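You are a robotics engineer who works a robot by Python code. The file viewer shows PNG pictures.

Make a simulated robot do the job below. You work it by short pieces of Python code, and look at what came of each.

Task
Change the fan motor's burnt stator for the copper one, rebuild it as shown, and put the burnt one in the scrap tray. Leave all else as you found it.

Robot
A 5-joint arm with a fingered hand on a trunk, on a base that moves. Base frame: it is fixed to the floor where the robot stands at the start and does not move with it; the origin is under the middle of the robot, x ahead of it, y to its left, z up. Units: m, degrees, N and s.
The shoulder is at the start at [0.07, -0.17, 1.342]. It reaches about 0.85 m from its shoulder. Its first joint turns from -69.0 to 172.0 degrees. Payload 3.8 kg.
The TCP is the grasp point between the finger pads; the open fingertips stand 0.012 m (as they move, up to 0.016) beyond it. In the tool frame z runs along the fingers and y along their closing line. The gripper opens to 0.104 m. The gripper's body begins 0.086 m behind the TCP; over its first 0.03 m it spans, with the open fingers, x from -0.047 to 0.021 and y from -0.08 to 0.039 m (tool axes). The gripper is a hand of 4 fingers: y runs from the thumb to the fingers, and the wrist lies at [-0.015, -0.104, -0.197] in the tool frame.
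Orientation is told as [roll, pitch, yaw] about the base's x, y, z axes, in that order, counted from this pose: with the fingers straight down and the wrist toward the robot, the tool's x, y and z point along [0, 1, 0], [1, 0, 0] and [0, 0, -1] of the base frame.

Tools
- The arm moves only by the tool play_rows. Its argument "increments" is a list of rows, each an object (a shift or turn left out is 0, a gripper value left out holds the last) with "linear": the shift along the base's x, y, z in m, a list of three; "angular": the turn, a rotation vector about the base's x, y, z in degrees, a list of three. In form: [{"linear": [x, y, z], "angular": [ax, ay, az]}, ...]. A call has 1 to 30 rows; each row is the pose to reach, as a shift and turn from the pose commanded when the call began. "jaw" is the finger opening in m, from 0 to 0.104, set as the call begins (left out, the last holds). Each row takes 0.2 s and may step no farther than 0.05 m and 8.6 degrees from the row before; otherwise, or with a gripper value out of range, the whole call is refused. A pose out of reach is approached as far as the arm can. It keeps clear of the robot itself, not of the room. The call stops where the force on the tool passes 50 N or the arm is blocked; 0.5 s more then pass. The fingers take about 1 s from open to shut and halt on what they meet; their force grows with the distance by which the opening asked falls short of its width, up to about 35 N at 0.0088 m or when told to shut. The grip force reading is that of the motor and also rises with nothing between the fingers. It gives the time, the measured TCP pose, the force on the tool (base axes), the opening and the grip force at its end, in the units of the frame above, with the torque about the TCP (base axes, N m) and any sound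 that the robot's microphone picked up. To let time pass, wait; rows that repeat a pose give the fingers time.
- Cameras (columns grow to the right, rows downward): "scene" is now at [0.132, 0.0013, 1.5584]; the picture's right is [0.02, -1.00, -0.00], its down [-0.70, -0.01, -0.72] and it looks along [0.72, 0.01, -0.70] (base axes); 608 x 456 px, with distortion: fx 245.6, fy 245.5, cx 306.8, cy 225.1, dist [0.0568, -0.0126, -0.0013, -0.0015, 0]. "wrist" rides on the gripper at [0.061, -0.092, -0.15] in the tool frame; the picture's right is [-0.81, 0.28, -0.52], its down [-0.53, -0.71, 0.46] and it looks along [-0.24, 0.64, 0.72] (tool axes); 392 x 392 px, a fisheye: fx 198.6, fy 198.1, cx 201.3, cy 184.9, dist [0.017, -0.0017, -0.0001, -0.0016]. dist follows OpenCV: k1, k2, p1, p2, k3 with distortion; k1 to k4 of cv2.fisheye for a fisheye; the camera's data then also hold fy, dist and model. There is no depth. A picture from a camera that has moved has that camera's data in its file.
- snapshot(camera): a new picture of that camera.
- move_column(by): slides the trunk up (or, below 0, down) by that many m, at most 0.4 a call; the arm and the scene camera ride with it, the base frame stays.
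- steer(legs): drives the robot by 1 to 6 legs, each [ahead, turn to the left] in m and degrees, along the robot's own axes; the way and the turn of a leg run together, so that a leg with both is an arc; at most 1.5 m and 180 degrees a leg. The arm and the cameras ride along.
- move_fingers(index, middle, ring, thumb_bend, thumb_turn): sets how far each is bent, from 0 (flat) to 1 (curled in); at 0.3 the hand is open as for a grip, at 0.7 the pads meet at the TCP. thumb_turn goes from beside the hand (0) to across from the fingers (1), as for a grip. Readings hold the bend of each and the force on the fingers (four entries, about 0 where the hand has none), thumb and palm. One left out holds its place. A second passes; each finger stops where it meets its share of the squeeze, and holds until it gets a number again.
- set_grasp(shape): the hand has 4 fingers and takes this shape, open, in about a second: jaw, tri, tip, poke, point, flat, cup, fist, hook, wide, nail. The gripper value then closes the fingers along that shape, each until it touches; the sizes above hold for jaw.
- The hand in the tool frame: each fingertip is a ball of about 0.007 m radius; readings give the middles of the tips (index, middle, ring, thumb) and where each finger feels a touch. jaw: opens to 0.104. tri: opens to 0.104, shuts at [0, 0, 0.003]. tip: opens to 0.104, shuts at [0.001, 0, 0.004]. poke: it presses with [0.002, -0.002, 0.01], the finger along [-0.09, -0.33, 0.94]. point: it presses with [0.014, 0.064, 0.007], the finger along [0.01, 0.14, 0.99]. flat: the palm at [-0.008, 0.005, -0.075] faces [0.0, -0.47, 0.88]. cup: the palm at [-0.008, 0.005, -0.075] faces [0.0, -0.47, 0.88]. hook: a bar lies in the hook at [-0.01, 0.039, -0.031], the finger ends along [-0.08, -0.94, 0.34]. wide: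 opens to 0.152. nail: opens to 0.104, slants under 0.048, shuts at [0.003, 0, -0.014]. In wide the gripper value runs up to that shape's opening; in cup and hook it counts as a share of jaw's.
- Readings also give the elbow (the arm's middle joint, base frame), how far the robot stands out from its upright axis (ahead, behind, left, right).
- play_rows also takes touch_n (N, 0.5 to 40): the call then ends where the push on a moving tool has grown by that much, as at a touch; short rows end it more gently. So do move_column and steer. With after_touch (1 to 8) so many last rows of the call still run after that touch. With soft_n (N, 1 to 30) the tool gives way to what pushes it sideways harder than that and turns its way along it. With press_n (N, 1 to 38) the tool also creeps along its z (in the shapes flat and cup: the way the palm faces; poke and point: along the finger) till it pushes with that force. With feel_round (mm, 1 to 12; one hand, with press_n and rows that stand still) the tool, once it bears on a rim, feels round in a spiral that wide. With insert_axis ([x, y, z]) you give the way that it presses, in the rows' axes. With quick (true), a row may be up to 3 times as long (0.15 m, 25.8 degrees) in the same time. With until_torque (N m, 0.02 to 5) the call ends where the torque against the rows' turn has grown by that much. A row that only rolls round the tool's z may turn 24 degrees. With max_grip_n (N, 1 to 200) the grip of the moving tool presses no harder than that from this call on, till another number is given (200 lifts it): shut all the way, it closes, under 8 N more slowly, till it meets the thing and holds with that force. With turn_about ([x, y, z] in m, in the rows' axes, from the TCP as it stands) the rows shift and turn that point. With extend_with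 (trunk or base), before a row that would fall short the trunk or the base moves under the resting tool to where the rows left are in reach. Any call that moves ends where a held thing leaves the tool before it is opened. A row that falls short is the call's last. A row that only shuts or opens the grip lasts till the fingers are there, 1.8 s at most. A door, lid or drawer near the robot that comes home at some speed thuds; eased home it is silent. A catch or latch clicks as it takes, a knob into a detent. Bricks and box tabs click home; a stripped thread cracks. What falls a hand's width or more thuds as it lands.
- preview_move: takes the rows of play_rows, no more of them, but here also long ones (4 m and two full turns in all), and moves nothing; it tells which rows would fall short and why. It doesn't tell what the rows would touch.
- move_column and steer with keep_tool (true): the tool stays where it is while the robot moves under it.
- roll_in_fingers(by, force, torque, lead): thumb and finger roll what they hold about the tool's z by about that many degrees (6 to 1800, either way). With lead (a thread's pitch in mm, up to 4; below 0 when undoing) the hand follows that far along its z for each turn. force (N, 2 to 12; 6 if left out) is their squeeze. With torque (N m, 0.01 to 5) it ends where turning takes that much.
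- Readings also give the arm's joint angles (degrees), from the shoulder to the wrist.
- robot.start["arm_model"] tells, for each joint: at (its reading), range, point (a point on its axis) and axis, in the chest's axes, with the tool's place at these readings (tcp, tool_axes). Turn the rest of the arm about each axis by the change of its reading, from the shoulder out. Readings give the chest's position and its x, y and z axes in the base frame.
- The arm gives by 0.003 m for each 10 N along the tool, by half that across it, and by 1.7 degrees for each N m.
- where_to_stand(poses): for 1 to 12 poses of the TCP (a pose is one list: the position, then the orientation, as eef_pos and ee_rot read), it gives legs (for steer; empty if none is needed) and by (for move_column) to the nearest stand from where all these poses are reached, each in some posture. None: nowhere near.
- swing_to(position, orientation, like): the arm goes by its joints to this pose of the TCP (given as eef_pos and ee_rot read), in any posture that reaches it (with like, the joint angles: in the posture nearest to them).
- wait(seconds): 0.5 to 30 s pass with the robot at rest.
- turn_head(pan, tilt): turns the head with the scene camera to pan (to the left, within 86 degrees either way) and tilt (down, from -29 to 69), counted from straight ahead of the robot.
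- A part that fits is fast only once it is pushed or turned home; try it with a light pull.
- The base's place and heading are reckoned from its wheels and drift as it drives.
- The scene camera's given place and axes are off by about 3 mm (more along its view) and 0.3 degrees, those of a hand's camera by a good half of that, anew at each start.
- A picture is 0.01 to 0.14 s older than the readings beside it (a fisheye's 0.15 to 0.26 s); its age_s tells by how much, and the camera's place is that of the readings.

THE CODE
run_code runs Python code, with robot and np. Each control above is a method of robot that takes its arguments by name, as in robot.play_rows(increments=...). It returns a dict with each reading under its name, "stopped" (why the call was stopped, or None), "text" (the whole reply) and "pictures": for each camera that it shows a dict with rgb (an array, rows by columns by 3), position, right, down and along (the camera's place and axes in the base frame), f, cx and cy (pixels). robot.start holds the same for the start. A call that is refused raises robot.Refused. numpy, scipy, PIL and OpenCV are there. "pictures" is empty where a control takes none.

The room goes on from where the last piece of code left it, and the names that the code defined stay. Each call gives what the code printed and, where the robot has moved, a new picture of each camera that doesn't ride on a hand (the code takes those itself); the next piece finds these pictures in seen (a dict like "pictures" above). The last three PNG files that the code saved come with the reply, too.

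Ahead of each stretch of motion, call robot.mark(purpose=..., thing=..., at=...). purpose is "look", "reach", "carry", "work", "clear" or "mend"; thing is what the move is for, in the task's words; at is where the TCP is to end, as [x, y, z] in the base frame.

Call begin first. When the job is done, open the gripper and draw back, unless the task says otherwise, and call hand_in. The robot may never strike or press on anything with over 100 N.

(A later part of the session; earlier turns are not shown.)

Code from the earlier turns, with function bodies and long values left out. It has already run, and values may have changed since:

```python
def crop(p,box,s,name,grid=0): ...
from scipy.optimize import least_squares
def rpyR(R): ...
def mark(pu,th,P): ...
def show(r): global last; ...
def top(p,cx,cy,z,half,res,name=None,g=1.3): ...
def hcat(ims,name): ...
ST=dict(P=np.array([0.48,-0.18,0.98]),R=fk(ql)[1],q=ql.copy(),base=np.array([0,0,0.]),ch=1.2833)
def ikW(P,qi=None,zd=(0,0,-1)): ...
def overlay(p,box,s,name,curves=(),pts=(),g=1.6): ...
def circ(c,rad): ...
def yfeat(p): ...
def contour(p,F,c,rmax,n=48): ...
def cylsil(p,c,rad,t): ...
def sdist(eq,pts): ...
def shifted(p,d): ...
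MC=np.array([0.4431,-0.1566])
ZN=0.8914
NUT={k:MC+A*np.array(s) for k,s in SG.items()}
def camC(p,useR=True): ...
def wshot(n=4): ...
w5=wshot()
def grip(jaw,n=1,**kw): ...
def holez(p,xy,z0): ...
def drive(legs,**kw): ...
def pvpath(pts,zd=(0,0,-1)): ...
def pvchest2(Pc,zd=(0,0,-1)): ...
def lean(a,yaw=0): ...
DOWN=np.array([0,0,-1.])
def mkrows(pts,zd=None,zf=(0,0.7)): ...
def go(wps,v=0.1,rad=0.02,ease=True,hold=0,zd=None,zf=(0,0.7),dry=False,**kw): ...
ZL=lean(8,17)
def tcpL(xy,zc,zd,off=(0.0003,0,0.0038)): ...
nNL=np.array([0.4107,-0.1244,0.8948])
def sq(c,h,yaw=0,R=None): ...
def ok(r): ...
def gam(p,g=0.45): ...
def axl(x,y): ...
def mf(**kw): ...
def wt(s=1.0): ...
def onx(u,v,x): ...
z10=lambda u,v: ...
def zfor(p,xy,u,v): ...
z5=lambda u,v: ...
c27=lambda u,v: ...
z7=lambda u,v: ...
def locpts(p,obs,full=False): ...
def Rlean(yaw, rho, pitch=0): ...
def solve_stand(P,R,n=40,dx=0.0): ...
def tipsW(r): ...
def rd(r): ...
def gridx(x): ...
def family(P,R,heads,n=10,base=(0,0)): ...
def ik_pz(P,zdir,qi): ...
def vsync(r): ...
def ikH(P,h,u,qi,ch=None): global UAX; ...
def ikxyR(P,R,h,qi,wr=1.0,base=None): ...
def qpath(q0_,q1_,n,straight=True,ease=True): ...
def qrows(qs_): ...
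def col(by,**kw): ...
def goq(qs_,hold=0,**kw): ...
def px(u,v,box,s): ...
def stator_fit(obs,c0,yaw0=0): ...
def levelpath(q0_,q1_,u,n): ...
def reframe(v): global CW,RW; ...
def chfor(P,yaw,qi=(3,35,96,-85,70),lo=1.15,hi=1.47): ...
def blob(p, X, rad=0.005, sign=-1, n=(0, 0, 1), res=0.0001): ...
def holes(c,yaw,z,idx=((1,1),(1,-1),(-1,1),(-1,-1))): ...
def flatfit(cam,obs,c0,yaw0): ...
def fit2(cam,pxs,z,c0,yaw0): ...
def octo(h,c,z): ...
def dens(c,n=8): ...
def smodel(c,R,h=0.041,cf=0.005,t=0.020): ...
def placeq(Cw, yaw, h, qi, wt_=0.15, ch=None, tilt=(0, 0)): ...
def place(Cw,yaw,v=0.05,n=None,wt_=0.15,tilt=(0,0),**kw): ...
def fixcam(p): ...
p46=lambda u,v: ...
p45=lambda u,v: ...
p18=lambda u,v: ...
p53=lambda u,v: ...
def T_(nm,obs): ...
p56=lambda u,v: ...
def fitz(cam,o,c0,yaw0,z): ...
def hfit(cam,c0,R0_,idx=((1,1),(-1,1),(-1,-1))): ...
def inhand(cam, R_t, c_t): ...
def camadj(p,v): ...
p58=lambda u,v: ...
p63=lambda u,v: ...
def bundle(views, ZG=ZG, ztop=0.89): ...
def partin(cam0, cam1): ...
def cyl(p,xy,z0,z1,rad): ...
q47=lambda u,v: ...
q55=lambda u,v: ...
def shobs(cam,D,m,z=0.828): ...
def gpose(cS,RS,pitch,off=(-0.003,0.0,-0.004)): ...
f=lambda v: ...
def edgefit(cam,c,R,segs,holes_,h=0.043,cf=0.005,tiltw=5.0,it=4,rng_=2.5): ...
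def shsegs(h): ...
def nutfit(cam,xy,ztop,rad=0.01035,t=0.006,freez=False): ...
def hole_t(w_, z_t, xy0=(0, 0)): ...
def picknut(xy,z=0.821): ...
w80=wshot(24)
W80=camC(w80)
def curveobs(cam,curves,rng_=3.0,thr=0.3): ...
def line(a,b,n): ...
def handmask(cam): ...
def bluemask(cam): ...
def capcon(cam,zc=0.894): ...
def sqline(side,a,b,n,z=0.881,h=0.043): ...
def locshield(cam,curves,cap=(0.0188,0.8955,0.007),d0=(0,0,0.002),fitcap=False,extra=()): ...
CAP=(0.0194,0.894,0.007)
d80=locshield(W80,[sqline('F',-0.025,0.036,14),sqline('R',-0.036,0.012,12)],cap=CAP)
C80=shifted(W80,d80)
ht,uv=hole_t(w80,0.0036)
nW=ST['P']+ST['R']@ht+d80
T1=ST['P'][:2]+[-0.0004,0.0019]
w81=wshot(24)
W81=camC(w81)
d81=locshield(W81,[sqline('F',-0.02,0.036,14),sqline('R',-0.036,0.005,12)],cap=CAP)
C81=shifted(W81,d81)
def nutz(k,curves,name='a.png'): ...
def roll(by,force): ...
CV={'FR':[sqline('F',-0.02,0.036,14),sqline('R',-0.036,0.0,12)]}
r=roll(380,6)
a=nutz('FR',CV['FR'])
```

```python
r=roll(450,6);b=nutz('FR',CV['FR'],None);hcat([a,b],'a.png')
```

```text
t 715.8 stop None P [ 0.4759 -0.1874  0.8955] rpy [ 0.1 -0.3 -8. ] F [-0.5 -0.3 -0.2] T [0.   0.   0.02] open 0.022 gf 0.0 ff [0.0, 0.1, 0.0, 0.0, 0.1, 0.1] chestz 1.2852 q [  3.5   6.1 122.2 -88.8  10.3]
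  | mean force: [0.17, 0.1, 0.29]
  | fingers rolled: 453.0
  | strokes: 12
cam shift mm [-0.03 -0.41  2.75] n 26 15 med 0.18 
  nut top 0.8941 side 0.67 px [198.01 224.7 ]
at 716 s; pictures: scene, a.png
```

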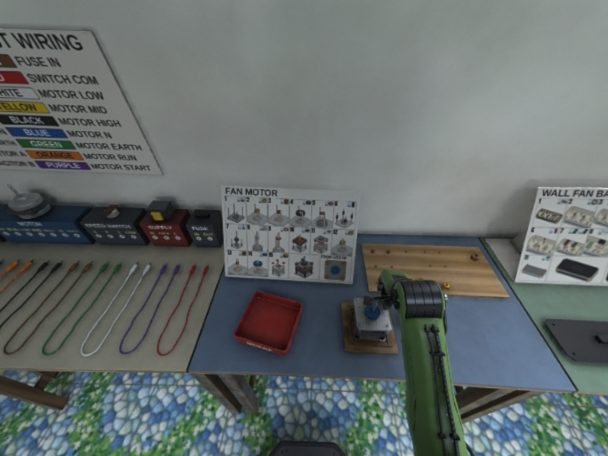

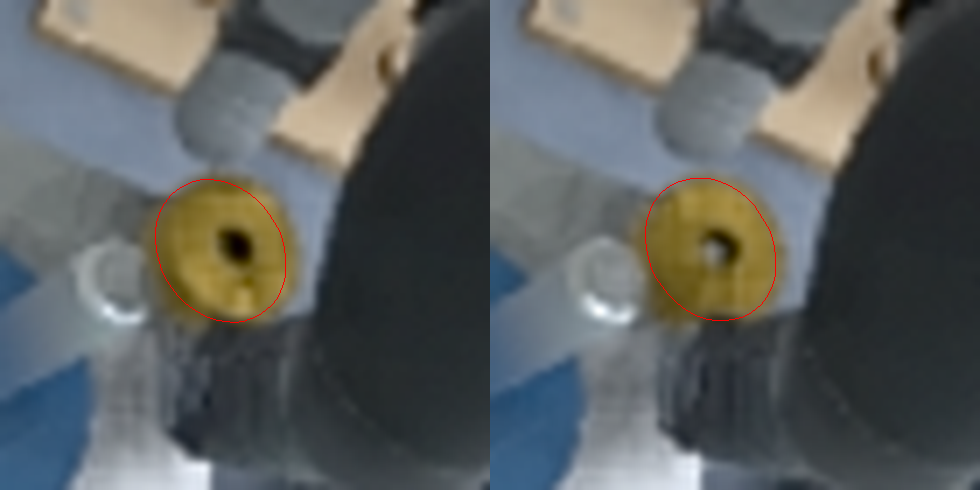

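```python
def nutz(k,curves,name='a.png'):
    w=wshot(16);Wc=camC(w);d=locshield(Wc,curves,cap=CAP);C=shifted(Wc,d);F=yfeat(C);con=contour(C,F,(*NUT[k],0.891),0.016)
    rr=least_squares(lambda v:sdist(cylsil(C,(*NUT[k],v[0]),0.01035,0.006),con),[0.893],x_scale=0.001,loss='soft_l1',f_scale=.3);print('  nut top %.4f med %.2f n %d'%(rr.x[0],np.median(np.abs(rr.fun)),len(con)))
    return overlay(gam(C,0.7),(165,190,235,260),7,name,curves=[circ((*NUT[k],ZN),0.0103)],g=1)
nutz('FR',CV['FR'],None)
r=go([(*T1,0.892)],v=0.012,ease=False)
r=roll(450,10);c=nutz('FR',CV['FR'],None);hcat([b,c,np.array(crop(gam(w5,0.7),(165,190,235,260),7,'a.png'))],'a.png')
```

```text
cam shift mm [-0.29 -0.17  3.15] n 26 14 med 0.11 
  nut top 0.8928 med 0.58 n 48
t 716.4 stop None P [ 0.4755 -0.1872  0.8944] rpy [ 0.1 -0.3 -8. ] F [ 0.1 -0.7 -0.4] T [-0.01 -0.    0.01] open 0.0255 gf 0.0 ff [0.1, 0.0, 0.0, 0.0, 0.0, 0.0] chestz 1.2852 q [  3.3   6.1 121.9 -88.3  10.3]
  | joints allow a turn about the tool's z of: [0.0, 0.0]
  cmd [ 0.476 -0.188  0.892] [ 0.  -0.  -7.9] fk [ 0.4763 -0.1879  0.8919]
t 735.4 stop it turns too hard, or the strokes slip, at about 0.12 N m P [ 0.4752 -0.1873  0.8946] rpy [ 0.2 -0.4 -7.9] F [-0.   0.9  0.3] T [ 0.    0.   -0.02] open 0.028 gf 0.0 ff [0.0, 0.1, 0.0, 0.0, 0.1, 0.0] chestz 1.2852 q [  3.3   6.1 121.9 -88.3  10.3]
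  | mean force: [0.89, -0.33, 0.08]
  | fingers rolled: 328.0
  | strokes: 8
  | stopped: it turns too hard, or the strokes slip, at about 0.12 N m
cam shift mm [ 0.06 -0.45  1.55] n 26 14 med 0.19 
  nut top 0.8931 med 1.37 n 48
at 735 s; pictures: scene, a.png
```

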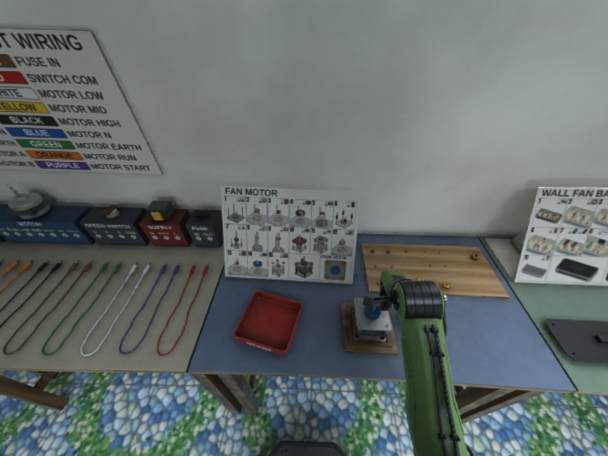

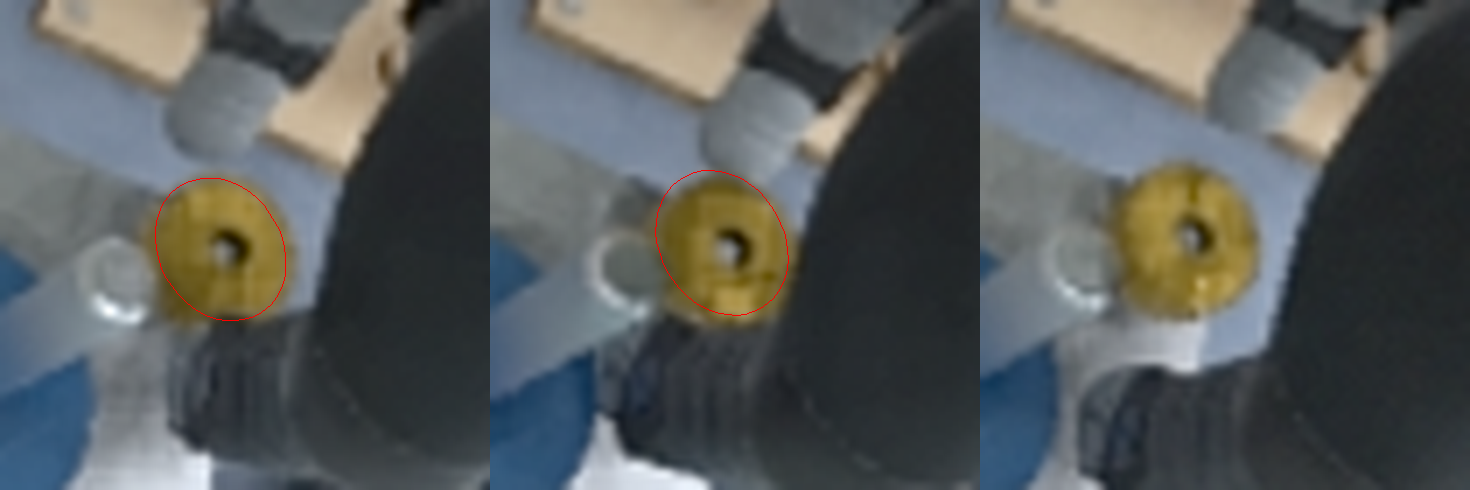

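```python
RNL=ikW(nNL,None,ZL)[2];print(rpyR(RNL),ikW(nNL,None,ZL)[0]);UN=RNL.T@[0,0,-1.];print(UN)
n2=np.array([0.591,-0.3435])
mark('clear','brass thumb nut 1',(*T1,0.91))
r=grip(0.034)
mark('reach','brass thumb nut 2',(*n2,0.82))
UAX=UN.copy();ST['zd']=ST['R']@UAX
r=go([(*T1,0.925),(0.575,-0.32,0.90),(*n2,0.848)],v=0.15,rad=0.03,zd=DOWN,zf=(0.2,0.8),hold=2);ok(r)
w82=wshot(12);W82=shifted(camC(w82),[0,0,0.002])
top(gam(W82,0.6),0.585,-0.38,0.8194,0.07,0.0002,'a.png',g=1)
print(nutfit(W82,n2,0.8194))
```

```text
[-7.9934  0.3248 19.3114] [ -6.0726  -6.7771 133.1159 -90.1035 -24.3354]
[0.1391 0.0057 0.9903]
t 736.0 stop None P [ 0.4752 -0.1872  0.8946] rpy [ 0.1 -0.3 -8. ] F [-0.  -0.1  0. ] T [-0.02 -0.    0.01] open 0.0339 gf 0.1 ff [0.0, 0.0, 0.0, 0.1, 0.0, 0.0] chestz 1.2852 q [  3.3   6.1 121.9 -88.3  10.3]
  | mean force: [-0.43, -0.07, 0.3]
  | joints allow a turn about the tool's z of: [0.0, 0.0]
[[0.0003, 0.0243, 0.004], [-0.0089, -0.0023, -0.0485], [-0.0255, -0.007, -0.0544], [-0.0001, -0.0246, 0.0033]]
t 738.4 stop None P [ 0.591  -0.342   0.8491] rpy [ -8.    0.2 -20.5] F [0.2 0.  0.4] T [ 0.01  0.03 -0.01] open 0.0349 gf 0.1 ff [0.0, 0.1, 0.0, 0.1, 0.0, 0.1] chestz 1.2852 q [ 21.5  19.   83.5 -72.4  16.5]
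  | mean force: [-0.16, -0.18, -0.32]
  | joints allow a turn about the tool's z of: [0.0, 0.0]
  cmd [ 0.591  -0.3435  0.848 ] [ -8.    0.3 -20.7] fk [ 0.5912 -0.3431  0.8476]
(array([ 0.5906, -0.346 ]), 0.8194, 48, np.float64(0.4378153487234826))
at 738 s; pictures: scene, a.png
```

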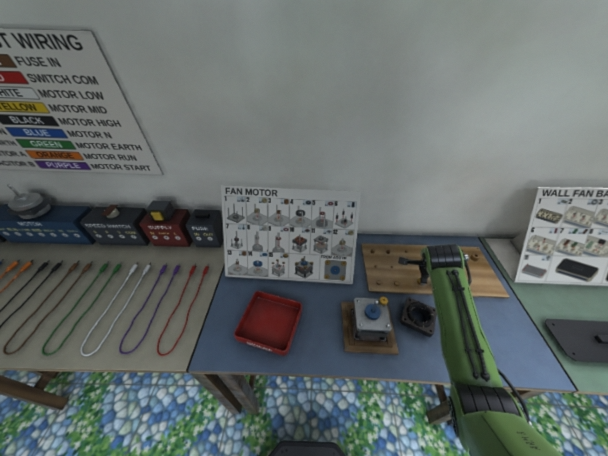

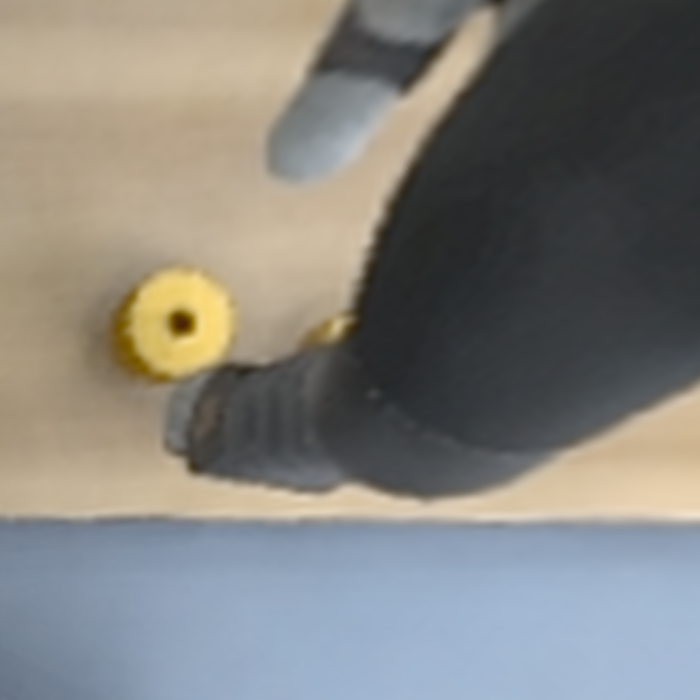

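```python
def pinchxy(n,z=0.819):
    R=ikW((*n,z),None,DOWN)[2];return (np.array([*n,0])-R@[0,-0.001,0.003])[:2]
w83,r=picknut(pinchxy((0.5906,-0.3461)),0.819)
w84=wshot(12);print(hole_t(w84,0.0016))
assert 0.012<r['opening']<0.024
mark('carry','brass thumb nut 2',(*NUT['NL'],0.896))
S2=np.array([*(NUT['NL']+[0.0005,0.001]),0.912])
wps=[ST['P']+[0,0,0.06],(0.52,-0.26,0.965),(0.43,-0.14,0.968),(*S2[:2],0.955),S2]
go(wps,v=0.13,rad=0.03,dry=True)
r=go(wps,v=0.13,rad=0.03,hold=2);ok(r);rd(r)
w85=wshot(24);W85=camC(w85)
overlay(gam(shifted(W85,[0,0,0.002]),0.6),(130,150,260,300),6.5,'a.png',curves=cyl(W85,NUT['NL'],0.881,0.89,0.0025)+[circ((*MC,0.894),0.0194)]+smodel(np.array([*MC,0.881]),np.eye(3),h=0.043,t=0.0045)[:1],g=1)
print(hole_t(w85,0.0016))
```

```text
t 739.2 stop None P [ 0.5905 -0.3451  0.8291] rpy [ -7.9   0.2 -19.9] F [ 0.6 -1.   0.9] T [-0.03 -0.    0.  ] open 0.0349 gf 0.1 ff [0.1, 0.0, 0.0, 0.1, 0.0, 0.0] chestz 1.2852 q [ 21.   18.7  80.  -68.2  16.2]
  | joints allow a turn about the tool's z of: [0.0, 0.0]
  cmd [ 0.5917 -0.3461  0.827 ] [ -8.    0.3 -20.1] fk [ 0.5918 -0.3455  0.8269]
t 740.5 stop None P [ 0.5922 -0.3463  0.8209] rpy [ -7.8   0.1 -19.9] F [-0.1 -0.   0. ] T [-0.04 -0.05 -0.02] open 0.0349 gf 0.1 ff [0.6, 0.0, 0.0, 0.1, 0.0, 0.0] chestz 1.2852 q [ 20.9  18.5  78.6 -66.6  16.2]
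  | touch: [[0.0025, 0.0261, 0.0115], -, -, -]
  | joints allow a turn about the tool's z of: [0.0, 0.0]
  cmd [ 0.5917 -0.3461  0.819 ] [ -8.    0.3 -19.7] fk [ 0.5923 -0.3455  0.8191]
nut before closing, tool frame [ 4.  -7.2 -7.8] (48, np.float64(0.18590148591720634))
t 741.6 stop None P [ 0.5922 -0.3454  0.8217] rpy [ -7.7   0.1 -19.7] F [ 0.5 -0.6  2.9] T [-0.03 -0.04  0.  ] open 0.0128 gf 4.3 ff [3.7, 0.0, 0.0, 0.0, 1.3, 0.0] chestz 1.2852 q [ 20.9  18.6  78.7 -66.6  16.2]
  | mean force: [0.35, -0.35, 1.47]
  | touch: [[0.0018, 0.0159, 0.0101], -, -, [0.0011, -0.0092, 0.0032]]
  | joints allow a turn about the tool's z of: [0.0, 0.0]
[[0.0, 0.0175, 0.0057], [-0.0086, -0.0042, -0.0474], [-0.0255, -0.007, -0.0544], [-0.0006, -0.0147, 0.0034]]
   mean [0.35, -0.35, 1.47] [0.61, 0.93, 0.95, 0.65, 1.0] [[0.0, 0.0175, 0.0057], [-0.0086, -0.0042, -0.0474], [-0.0255, -0.007, -0.0544], [-0.0006, -0.0147, 0.0034]] ['touch: [[0.0018, 0.0159, 0.0101], -, -, [0.0011, -0.0092, 0.0032]]']
(array([0.0003, 0.0004, 0.0016]), array([196.9416, 222.9592]))
every row is in reach 16 [ -4.1  -7.2 135.3 -94.3 -25.2] [-8.   0.3 20.2]
t 745.6 stop None P [ 0.4107 -0.1221  0.9143] rpy [-8.   0.  20.2] F [ 0.7  0.  -0.4] T [-0.    0.01 -0.01] open 0.0135 gf 5.6 ff [4.8, 0.1, 0.0, 0.0, 4.8, 0.0] chestz 1.2852 q [ -4.5  -7.4 135.5 -94.  -25.3]
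  | mean force: [0.16, 0.12, -0.51]
  | touch: [[-0.0007, 0.0111, 0.0047], -, -, [0.0004, -0.0097, 0.0034]]
  | joints allow a turn about the tool's z of: [0.0, 0.0]
  cmd [ 0.4106 -0.1226  0.912 ] [-8.   0.3 20.2] fk [ 0.4095 -0.122   0.9117]
   mean [0.16, 0.12, -0.51] [0.63, 0.99, 1.0, 0.65, 1.0] [[0.0007, 0.0153, 0.0044], [-0.0096, -0.0026, -0.0574], [-0.0248, -0.0053, -0.0636], [-0.0006, -0.0147, 0.0034]] ['touch: [[-0.0007, 0.0111, 0.0047], -, -, [0.0004, -0.0097, 0.0034]]']
(array([ 0.0009, -0.0001,  0.0016]), array([196.2747, 223.0502]))
at 746 s; pictures: scene, a.png
```

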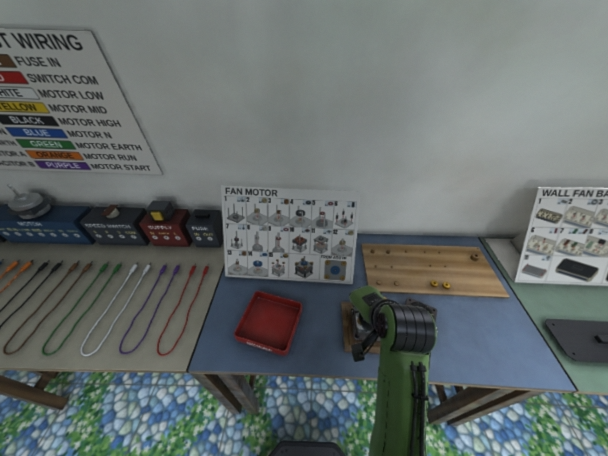

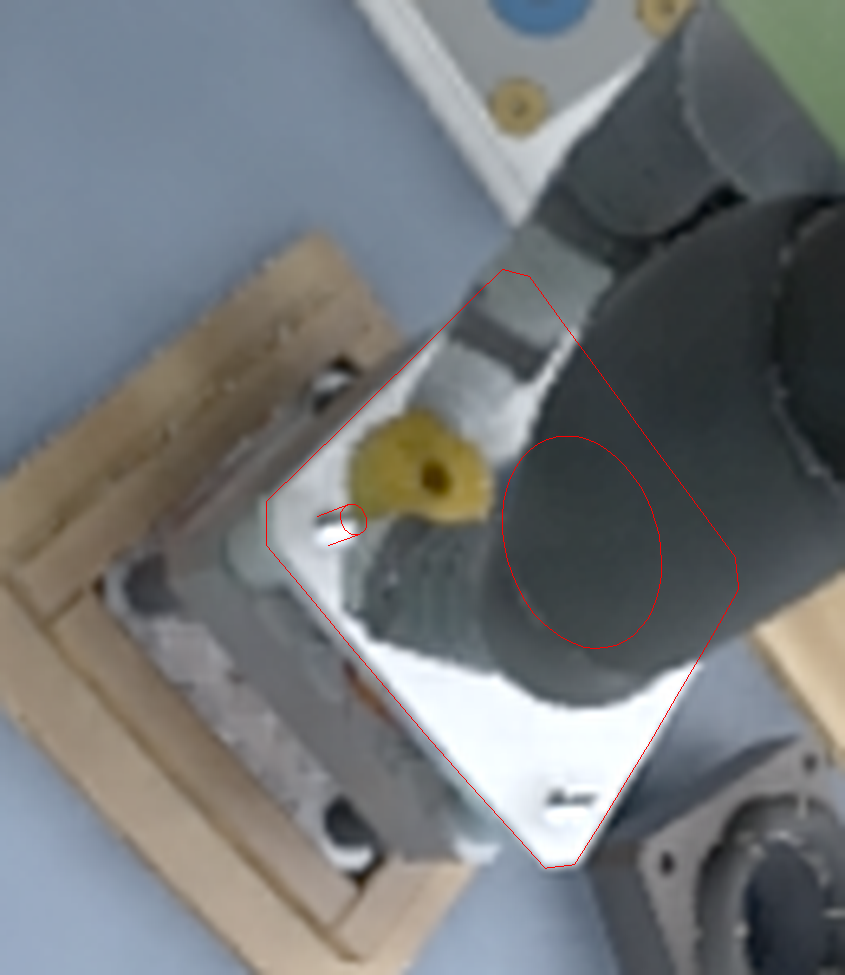

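```python
_capcon=capcon
def locs(cam,curves,usecap=True):
    global capcon
    capcon=_capcon if usecap else (lambda c:np.zeros((0,2)))
    return locshield(cam,curves,cap=CAP)
CV['NL']=[sqline('L',-0.036,0.008,10),sqline('N',-0.036,0.036,18),sqline('R',-0.036,0.0,10)]
d85=locs(W85,CV['NL'],False);C85=shifted(W85,d85)
ht,uv=hole_t(w85,0.0018);nW=ST['P']+ST['R']@ht+d85;e=nW[:2]-NUT['NL'];print(ht,nW,e*1000)
overlay(gam(C85,0.9),(160,205,220,255),16,'a.png',curves=cyl(C85,NUT['NL'],0.881,0.89,0.0025)+[circ((*NUT['NL'],0.881),0.00275),circ(nW,0.0103),circ(nW-[0,0,0.006],0.0103)]+smodel(np.array([*MC,0.881]),np.eye(3),h=0.043,t=0.0045)[:1],g=1)
```

```text
cam shift mm [-0.74  0.23  1.72] n 37 0 med 0.15 
[0.0009 0.0001 0.0018] [ 0.4097 -0.1218  0.9118] [-0.409   1.8157]
at 746 s; pictures: a.png
```

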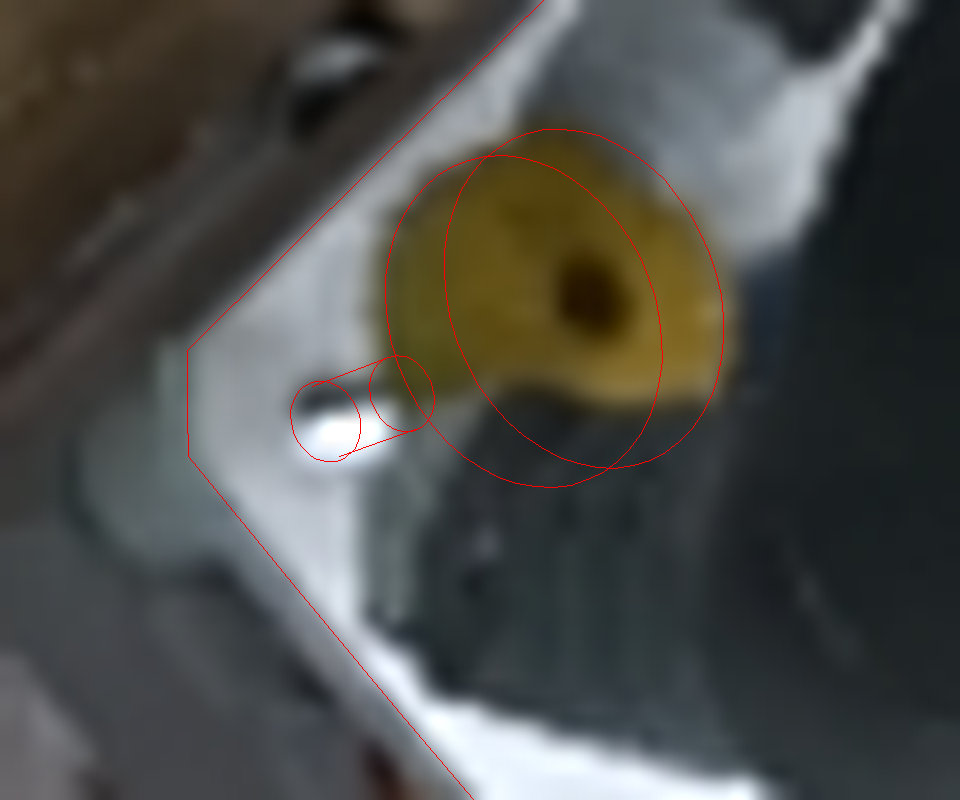

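```python
T2=ST['P'][:2]+[0.0002,-0.0019]
r=go([(*T2,0.904)],v=0.03,ease=False);ok(r)
r=go([(*T2,0.891)],v=0.01,ease=False,touch_n=1.5,hold=1);rd(r)
def nutz(k,name='a.png',usecap=True):
    w=wshot(16);Wc=camC(w);d=locs(Wc,CV[k],usecap);C=shifted(Wc,d);z,e,uv=holez(C,NUT[k],0.893);print('  bore z %.4f side %.2f px'%(z,e),uv.round(2))
    return overlay(gam(C,0.7),(165,190,235,260),7,name,curves=[circ((*NUT[k],ZN),0.0103)],g=1)
a=nutz('NL','a.png',False)
```

```text
t 747.0 stop None P [ 0.411  -0.1242  0.906 ] rpy [-8.1  0.  19.7] F [ 0.4 -0.3 -0.6] T [-0.02 -0.02 -0.02] open 0.0135 gf 5.5 ff [4.8, 0.0, 0.1, 0.0, 4.9, 0.0] chestz 1.2852 q [ -5.3  -6.9 134.4 -92.  -24.6]
  | touch: [[0.0001, 0.0113, 0.0034], -, -, [0.0007, -0.0092, 0.0028]]
  | joints allow a turn about the tool's z of: [0.0, 0.0]
  cmd [ 0.4108 -0.1245  0.904 ] [-8.   0.3 19.5] fk [ 0.4104 -0.1243  0.9037]
t 748.8 stop stopped in row 7: the force on the tool changed by as much as was asked; the commanded pose now lies on the row's line, as far along as the tool got P [ 0.4111 -0.1238  0.8971] rpy [-8.2  0.  19.6] F [-0.2 -0.  -1.2] T [ 0.01 -0.05 -0.02] open 0.0136 gf 5.1 ff [5.0, 0.0, 0.0, 0.0, 4.8, 0.1] chestz 1.2851 q [ -6.2  -6.8 133.2 -89.8 -24.7]
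  | touch: [[0.0009, 0.0109, 0.0036], -, -, [0.0018, -0.0089, 0.0033]]
  | joints allow a turn about the tool's z of: [0.0, 0.0]
  | stopped in row 7: the force on the tool changed by as much as was asked; the commanded pose now lies on the row's line, as far along as the tool got
  cmd [ 0.4108 -0.1245  0.8955] [-8.   0.3 19.3] fk [ 0.411  -0.1246  0.895 ]
   mean None [0.62, 0.99, 1.0, 0.65, 1.0] [[0.0009, 0.0168, 0.0037], [-0.0096, -0.0026, -0.0574], [-0.0248, -0.0053, -0.0636], [0.0019, -0.015, 0.0027]] ['touch: [[0.0009, 0.0109, 0.0036], -, -, [0.0018, -0.0089, 0.0033]]']
cam shift mm [ 0.08 -0.51  2.48] n 33 0 med 0.21 
  bore z 0.8968 side 0.41 px [196.04 222.99]
at 749 s; pictures: scene, a.png
```

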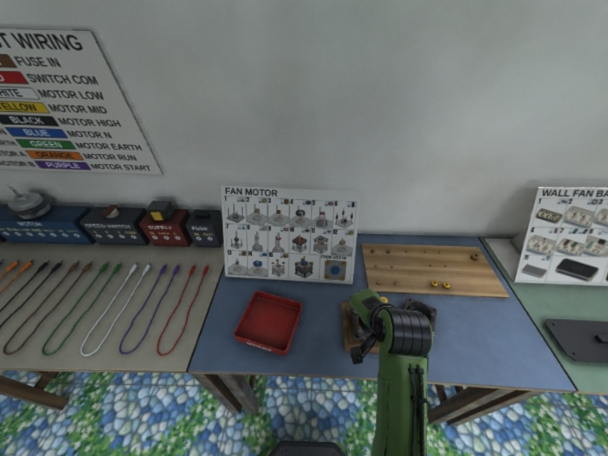

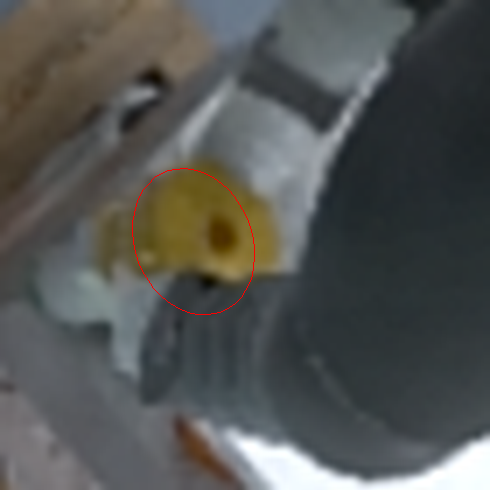

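```python
mark('work','brass thumb nut 2',(*T2,0.893))
r=go([(*T2,0.893)],v=0.012,ease=False)
r=roll(450,6);a=nutz('NL',None,False);ok(r)
r=roll(450,6);b=nutz('NL',None,False);hcat([a,b],'a.png')
```

```text
t 749.5 stop None P [ 0.4111 -0.1246  0.8955] rpy [-8.3 -0.1 19.4] F [ 1.4 -0.5  2.9] T [ 0.01 -0.02 -0.03] open 0.0138 gf 5.1 ff [5.9, 0.0, 0.1, 0.0, 4.9, 0.0] chestz 1.2852 q [ -6.5  -6.8 133.1 -89.2 -24.7]
  | touch: [[0.0002, 0.0109, 0.0036], -, -, [0.0014, -0.0087, 0.0032]]
  | joints allow a turn about the tool's z of: [0.0, 0.0]
  cmd [ 0.4108 -0.1245  0.893 ] [-8.   0.3 19.2] fk [ 0.4109 -0.1247  0.8938]
t 773.9 stop None P [ 0.4101 -0.1255  0.8942] rpy [-8.2  0.2 19.2] F [ 0.2 -0.4  0.1] T [-0.01 -0.    0.  ] open 0.0205 gf 0.0 ff [0.0, 0.1, 0.1, 0.1, 0.0, 0.0] chestz 1.2852 q [ -6.6  -6.8 132.9 -89.1 -24.3]
  | fingers rolled: 455.0
  | strokes: 12
cam shift mm [-0.29 -0.37  2.14] n 32 0 med 0.23 
  bore z 0.8959 side 0.47 px [197.63 222.42]
t 800.2 stop None P [ 0.4101 -0.1255  0.8942] rpy [-8.2  0.2 19.2] F [-0.3 -0.3 -0.3] T [-0.03  0.01  0.02] open 0.0159 gf 0.0 ff [0.1, 0.0, 0.0, 0.1, 0.0, 0.0] chestz 1.2852 q [ -6.6  -6.8 132.9 -89.1 -24.3]
  | mean force: [-0.12, -0.47, 0.06]
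  | fingers rolled: 455.0
  | strokes: 12
cam shift mm [ 0.15 -1.14  1.4 ] n 29 0 med 0.16 
  bore z 0.8948 side 1.07 px [196.83 222.74]
at 800 s; pictures: scene, a.png
```

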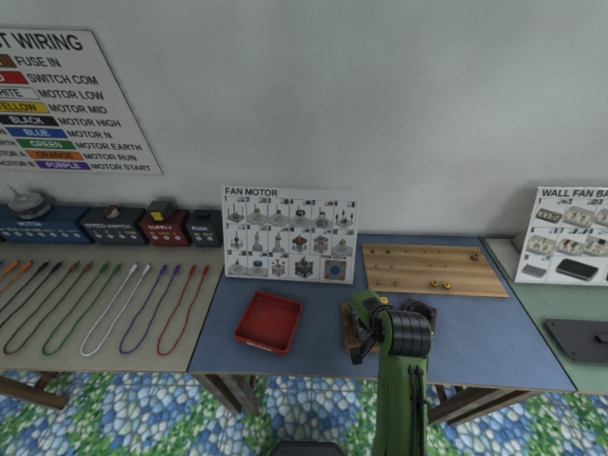

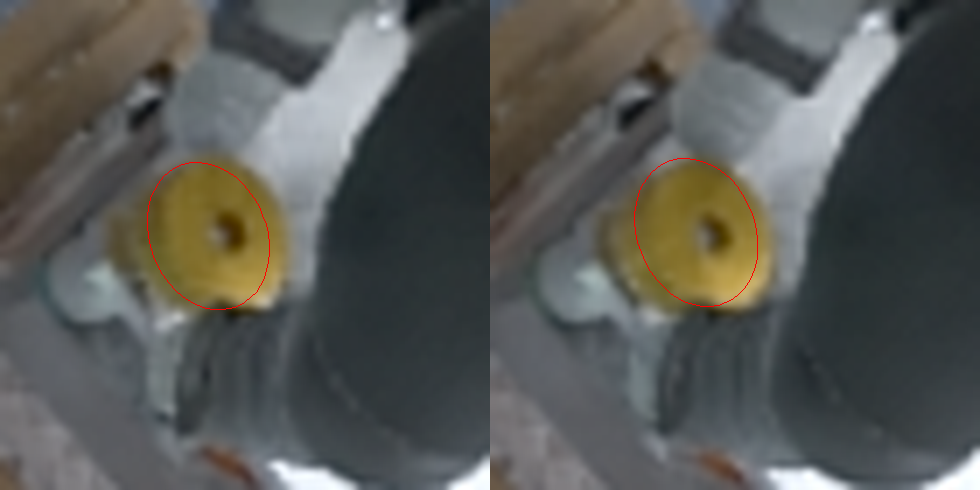

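```python
r=go([(*T2,0.8915)],v=0.012,ease=False)
r=roll(450,10);c=nutz('NL',None,False);hcat([a,b,c],'a.png')
```

```text
t 800.9 stop None P [ 0.4112 -0.1249  0.8931] rpy [-8.2  0.2 19.2] F [ 0.2 -0.4 -0.3] T [-0.02 -0.01  0.02] open 0.0251 gf 0.1 ff [0.0, 0.0, 0.1, 0.0, 0.1, 0.0] chestz 1.2852 q [ -6.7  -6.7 132.8 -88.9 -24.3]
  | joints allow a turn about the tool's z of: [0.0, 0.0]
  cmd [ 0.4108 -0.1245  0.8915] [-8.   0.3 19.2] fk [ 0.4103 -0.1249  0.8913]
t 819.7 stop it turns too hard, or the strokes slip, at about 0.10 N m P [ 0.4111 -0.1249  0.8927] rpy [-8.2  0.2 19.2] F [-0.2  0.2  0.1] T [-0.03 -0.01 -0.01] open 0.0198 gf 0.1 ff [0.0, 0.1, 0.1, 0.0, 0.1, 0.0] chestz 1.2852 q [ -6.7  -6.7 132.7 -88.8 -24.3]
  | mean force: [0.52, -0.35, 0.32]
  | fingers rolled: 373.0
  | strokes: 8
  | stopped: it turns too hard, or the strokes slip, at about 0.10 N m
cam shift mm [-0.38 -0.08  2.16] n 32 0 med 0.19 
  bore z 0.8945 side 1.00 px [198.08 223.08]
at 820 s; pictures: scene, a.png
```

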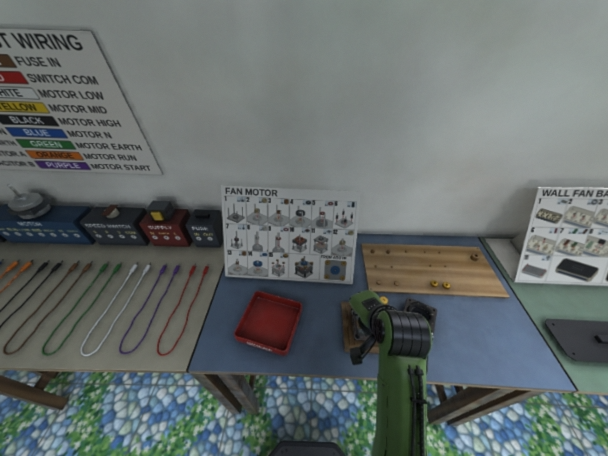

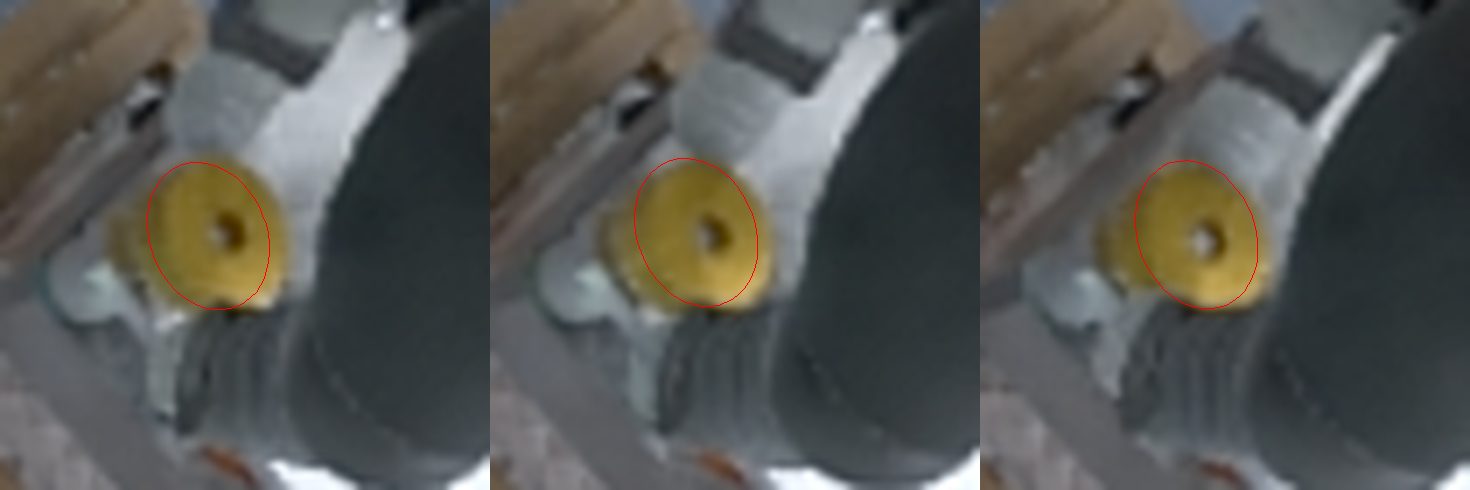

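```python
mark('clear','brass thumb nut 2',(*T2,0.96))
r=grip(0.034)
UAX=np.array([0,0,1.]);ST['zd']=ST['R']@UAX
n3=np.array([0.585,-0.384])
mark('reach','brass thumb nut 3',(*n3,0.82))
wps=[(*T2,0.968),(0.47,-0.20,0.968),(0.57,-0.36,0.90),(*n3,0.848)]
r=go(wps,v=0.14,rad=0.025,zd=DOWN,zf=(0.3,0.8),hold=2);ok(r)
w86=wshot(12);W86=shifted(camC(w86),[0,0,0.002])
top(gam(W86,0.6),0.585,-0.40,0.8199,0.07,0.0002,'a.png',g=1)
print(nutfit(W86,n3,0.8199))
```

```text
t 820.5 stop None P [ 0.4112 -0.125   0.8928] rpy [-8.2  0.2 19.2] F [-0.7  0.4 -0.7] T [-0.    0.03  0.03] open 0.0334 gf 0.0 ff [0.1, 0.0, 0.1, 0.1, 0.0, 0.1] chestz 1.2852 q [ -6.7  -6.7 132.7 -88.8 -24.3]
  | mean force: [-0.27, -0.14, -0.04]
  | joints allow a turn about the tool's z of: [0.0, 0.0]
[[0.0, 0.024, 0.0048], [-0.0089, -0.0024, -0.0469], [-0.0249, -0.0068, -0.0548], [-0.0001, -0.0252, 0.0025]]
Traceback (most recent call last):
  File "code174", line 7, in <module>
    r=go(wps,v=0.14,rad=0.025,zd=DOWN,zf=(0.3,0.8),hold=2);ok(r)
  File "code50", line 15, in go
    r=robot.play_rows(increments=rows,**kw);show(r)
Refused: row 7 steps farther than a row can; nothing moved
at 821 s; pictures: scene
```

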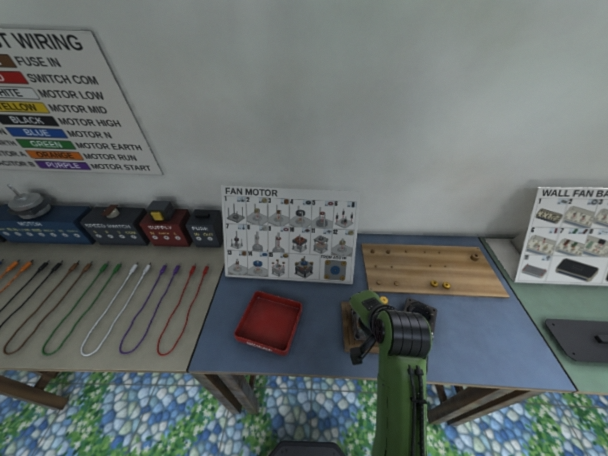

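```python
r=go(wps,v=0.11,rad=0.025,zd=DOWN,zf=(0.3,1.0),hold=2);ok(r)
w86=wshot(12);W86=shifted(camC(w86),[0,0,0.002])
top(gam(W86,0.6),0.585,-0.40,0.8199,0.07,0.0002,'a.png',g=1)
print(nutfit(W86,n3,0.8199))
```

```text
t 825.0 stop None P [ 0.5844 -0.3854  0.8502] rpy [  0.   -0.4 -40. ] F [0.3 0.1 0. ] T [0.   0.01 0.02] open 0.0334 gf 0.0 ff [0.0, 0.0, 0.0, 0.0, 0.0, 0.0] chestz 1.2852 q [ 21.1  23.5  81.7 -73.4  37.8]
  | mean force: [0.29, -0.32, -0.07]
  | joints allow a turn about the tool's z of: [0.0, 0.0]
  cmd [ 0.585 -0.384  0.848] [  0.   -0.  -40.3] fk [ 0.5847 -0.3842  0.8483]
(array([ 0.585 , -0.3836]), 0.8199, 48, np.float64(0.3467084984961275))
at 825 s; pictures: scene, a.png
```

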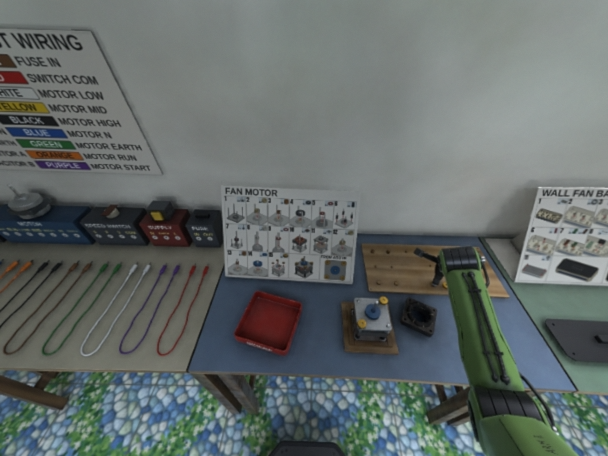

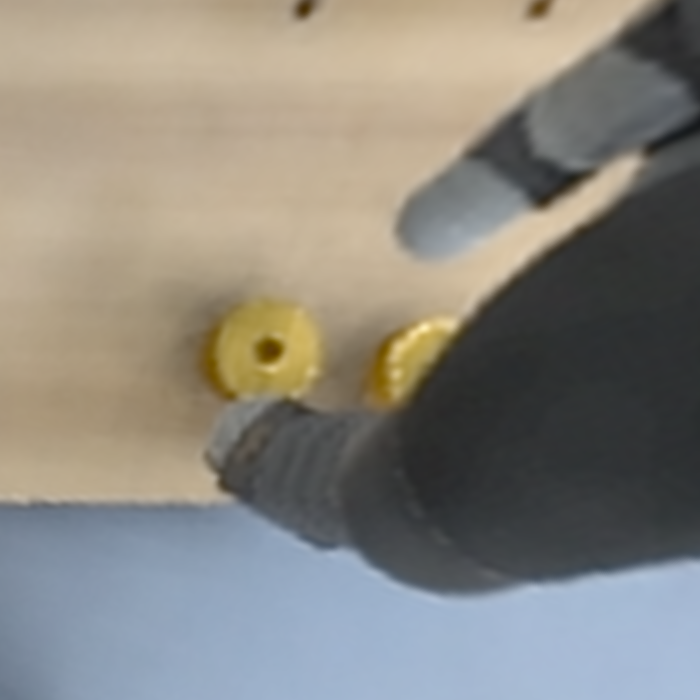

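```python
w87,r=picknut(pinchxy((0.585,-0.3836)),0.820);zt3=r['eef_pos'][2]-0.8199
w88=wshot(12);print(zt3,hole_t(w88,zt3))
assert 0.011<r['opening']<0.024
mark('carry','brass thumb nut 3',(*NUT['FL'],0.896))
S3=np.array([*(NUT['FL']+[0.0005,-0.0002]),0.912])
wps=[ST['P']+[0,0,0.06],(0.53,-0.25,0.96),(0.483,-0.135,0.962),(*S3[:2],0.95),S3]
r=go(wps,v=0.13,rad=0.03,hold=2);ok(r);rd(r)
w89=wshot(24);W89=camC(w89)
CV['FL']=[sqline('L',-0.036,0.02,14),sqline('N',-0.0,0.036,10)]
d89=locs(W89,CV['FL'],False);C89=shifted(W89,d89)
ht,uv=hole_t(w89,zt3);nW=ST['P']+ST['R']@ht+d89;e=nW[:2]-NUT['FL'];print(ht,nW,e*1000)
overlay(gam(C89,0.7),(130,185,240,315),7.5,'a.png',curves=cyl(C89,NUT['FL'],0.881,0.89,0.0025)+[circ((*NUT['NL'],ZN),0.0103),circ((*MC,0.894),0.0194),circ(nW,0.0103),circ(nW-[0,0,0.006],0.0103)]+smodel(np.array([*MC,0.881]),np.eye(3),h=0.043,t=0.0045)[:1],g=1)
```

```text
t 825.8 stop None P [ 0.5853 -0.3849  0.8293] rpy [  0.1   0.  -39. ] F [-0.4 -0.5  0.7] T [ 0.02 -0.01  0.05] open 0.0334 gf 0.0 ff [0.0, 0.0, 0.0, 0.0, 0.0, 0.0] chestz 1.2852 q [ 20.8  22.9  78.  -69.3  37.2]
  | joints allow a turn about the tool's z of: [0.0, 0.0]
  cmd [ 0.5858 -0.3842  0.828 ] [  0.  -0. -39.] fk [ 0.5853 -0.385   0.827 ]
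t 826.8 stop None P [ 0.586 -0.385  0.822] rpy [ -0.   -0.2 -38.5] F [ 0.3 -0.1 -0.6] T [0.04 0.01 0.03] open 0.0334 gf 0.1 ff [0.0, 0.0, 0.0, 0.0, 0.1, 0.1] chestz 1.2852 q [ 20.7  22.6  76.7 -67.6  36.8]
  | joints allow a turn about the tool's z of: [0.0, 0.0]
  cmd [ 0.5858 -0.3842  0.82  ] [ -0.   -0.  -38.5] fk [ 0.5861 -0.3842  0.8196]
nut before closing, tool frame [ 4.4 -8.6 -7.5] (48, np.float64(0.2825354611824009))
t 828.5 stop None P [ 0.5859 -0.3851  0.8221] rpy [  0.1  -0.2 -38.6] F [ 0.3  0.6 -0.4] T [ 0.01 -0.02 -0.01] open 0.0135 gf 4.8 ff [5.2, 0.0, 0.0, 0.1, 5.2, 0.1] chestz 1.2852 q [ 20.6  22.6  76.7 -67.6  36.8]
  | mean force: [-0.2, 0.13, 0.08]
  | touch: [[-0.0003, 0.0096, 0.0038], -, -, [0.0005, -0.0104, 0.0023]]
  | joints allow a turn about the tool's z of: [0.0, 0.0]
[[-0.0003, 0.0154, 0.0036], [-0.0082, -0.0034, -0.0528], [-0.0257, -0.0077, -0.0613], [0.0002, -0.0152, 0.0033]]
   mean [-0.2, 0.13, 0.08] [0.63, 0.97, 0.99, 0.65, 1.0] [[-0.0003, 0.0154, 0.0036], [-0.0082, -0.0034, -0.0528], [-0.0257, -0.0077, -0.0613], [0.0002, -0.0152, 0.0033]] ['touch: [[-0.0003, 0.0096, 0.0038], -, -, [0.0005, -0.0104, 0.0023]]']
0.0022000000000000908 (array([-0.0005,  0.0001,  0.0022]), array([197.2859, 223.8604]))
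t 832.3 stop None P [ 0.477  -0.1234  0.9138] rpy [ 0.  -0.3  6.6] F [-0.5  0.4  0.7] T [-0.02 -0.01  0.02] open 0.0135 gf 5.1 ff [5.1, 0.0, 0.0, 0.1, 5.0, 0.1] chestz 1.2852 q [  6.   -4.2 123.5 -92.4  -6.9]
  | mean force: [-0.17, -0.04, -0.05]
  | touch: [[0.0006, 0.0101, 0.0043], -, -, [0.0003, -0.0096, 0.0028]]
  | joints allow a turn about the tool's z of: [0.0, 0.0]
  cmd [ 0.4766 -0.1238  0.912 ] [-0.  -0.   6.6] fk [ 0.4769 -0.1236  0.912 ]
   mean [-0.17, -0.04, -0.05] [0.63, 1.0, 1.0, 0.65, 1.0] [[-0.0003, 0.0154, 0.0036], [-0.0092, -0.0031, -0.0575], [-0.0247, -0.0056, -0.0642], [0.0002, -0.0152, 0.0033]] ['touch: [[0.0006, 0.0101, 0.0043], -, -, [0.0003, -0.0096, 0.0028]]']
cam shift mm [-0.82  0.34  2.  ] n 22 0 med 0.1 
[-0.0005  0.0001  0.0022] [ 0.4759 -0.1239  0.9118] [-0.2083 -0.2991]
at 832 s; pictures: scene, a.png
```

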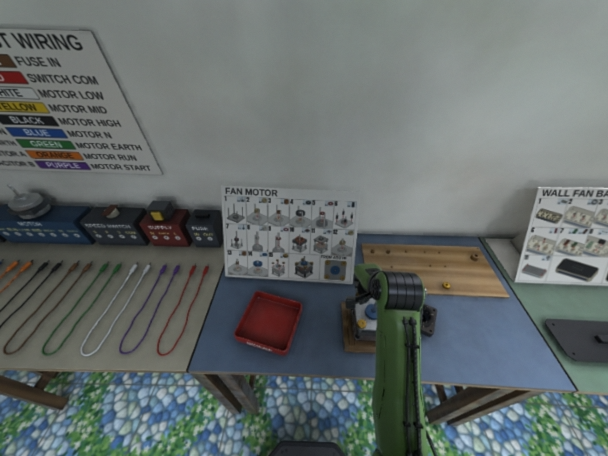

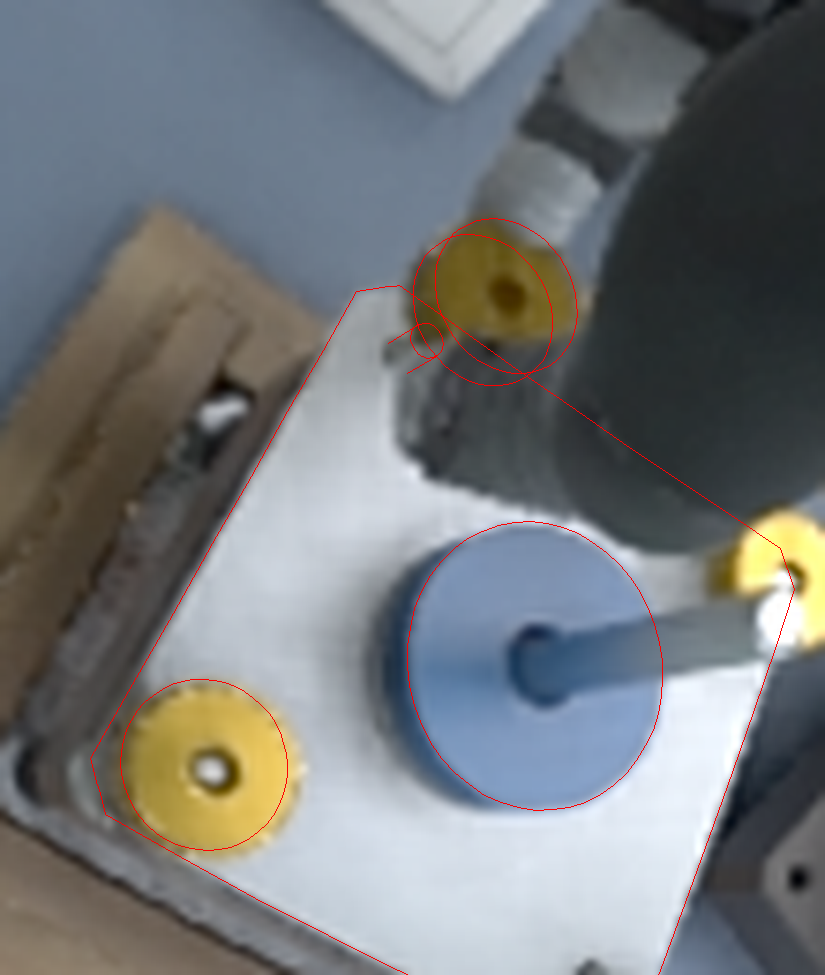

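```python
T3=ST['P'][:2]+[-0.0002,-0.0002]
r=go([(*T3,0.904)],v=0.03,ease=False);ok(r)
r=go([(*T3,0.891)],v=0.01,ease=False,touch_n=1.5,hold=1);rd(r)
a=nutz('FL','a.png',False)
assert ST['P'][2]<0.898
mark('work','brass thumb nut 3',(*T3,0.893))
r=go([(*T3,0.8932)],v=0.012,ease=False)
r=roll(450,6);b=nutz('FL',None,False);hcat([a,b],'a.png')
```

```text
t 833.2 stop None P [ 0.4773 -0.1231  0.9054] rpy [-0.1 -0.2  6.4] F [ 0.9 -0.1 -0.8] T [ 0.   -0.01  0.  ] open 0.0135 gf 4.9 ff [5.0, 0.1, 0.0, 0.0, 5.1, 0.0] chestz 1.2852 q [  5.2  -4.1 122.5 -90.7  -6.9]
  | touch: [[-0.0003, 0.0097, 0.0048], -, -, [-0.0003, -0.0095, 0.0033]]
  | joints allow a turn about the tool's z of: [0.0, 0.0]
  cmd [ 0.4764 -0.124   0.904 ] [-0.  -0.   6.4] fk [ 0.4767 -0.1241  0.9034]
t 835.0 stop stopped in row 6: the force on the tool changed by as much as was asked; the commanded pose now lies on the row's line, as far along as the tool got P [ 0.4771 -0.1256  0.8976] rpy [-0.2 -0.2  6.4] F [ 0.3 -0.6 -3. ] T [ 0.01 -0.   -0.01] open 0.0131 gf 4.7 ff [4.5, 0.0, 0.1, 0.0, 3.3, 0.1] chestz 1.2851 q [  4.4  -4.  121.7 -89.1  -6.9]
  | touch: [[-0.0004, 0.0107, 0.004], -, -, [0.0002, -0.0079, 0.0032]]
  | joints allow a turn about the tool's z of: [0.0, 0.0]
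  | stopped in row 6: the force on the tool changed by as much as was asked; the commanded pose now lies on the row's line, as far along as the tool got
  cmd [ 0.4764 -0.124   0.8961] [ 0.  -0.   6.3] fk [ 0.4762 -0.1246  0.8956]
   mean None [0.64, 1.0, 1.0, 0.65, 1.0] [[0.0005, 0.0144, 0.0042], [-0.0092, -0.0031, -0.0575], [-0.0247, -0.0056, -0.0642], [0.0, -0.0144, 0.0031]] ['touch: [[-0.0004, 0.0107, 0.004], -, -, [0.0002, -0.0079, 0.0032]]']
cam shift mm [-0.43 -0.6   2.  ] n 24 0 med 0.2 
  bore z 0.8968 side 1.32 px [197.22 223.78]
t 835.5 stop None P [ 0.4765 -0.1233  0.8946] rpy [-0.2 -0.2  6.3] F [1.2 0.4 1.5] T [ 0.02 -0.02 -0.04] open 0.0132 gf 5.5 ff [4.6, 0.0, 0.0, 0.0, 4.4, 0.0] chestz 1.2852 q [  4.2  -4.  121.5 -88.7  -6.9]
  | touch: [[-0.0006, 0.0101, 0.0038], -, -, [-0.0001, -0.0092, 0.0025]]
  | joints allow a turn about the tool's z of: [0.0, 0.0]
  cmd [ 0.4764 -0.124   0.8932] [-0.  -0.   6.3] fk [ 0.476  -0.1246  0.8938]
t 859.9 stop None P [ 0.4776 -0.1237  0.8949] rpy [-0.2 -0.2  6.3] F [-0.1 -0.7 -0.5] T [ 0.03  0.04 -0.03] open 0.0195 gf 0.1 ff [0.1, 0.0, 0.1, 0.0, 0.1, 0.1] chestz 1.2852 q [  4.2  -4.  121.4 -88.6  -6.9]
  | fingers rolled: 455.0
  | strokes: 12
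cam shift mm [-0.66 -0.65  2.  ] n 24 0 med 0.33 
  bore z 0.8947 side 1.66 px [197.88 223.57]
at 860 s; pictures: scene, a.png
```

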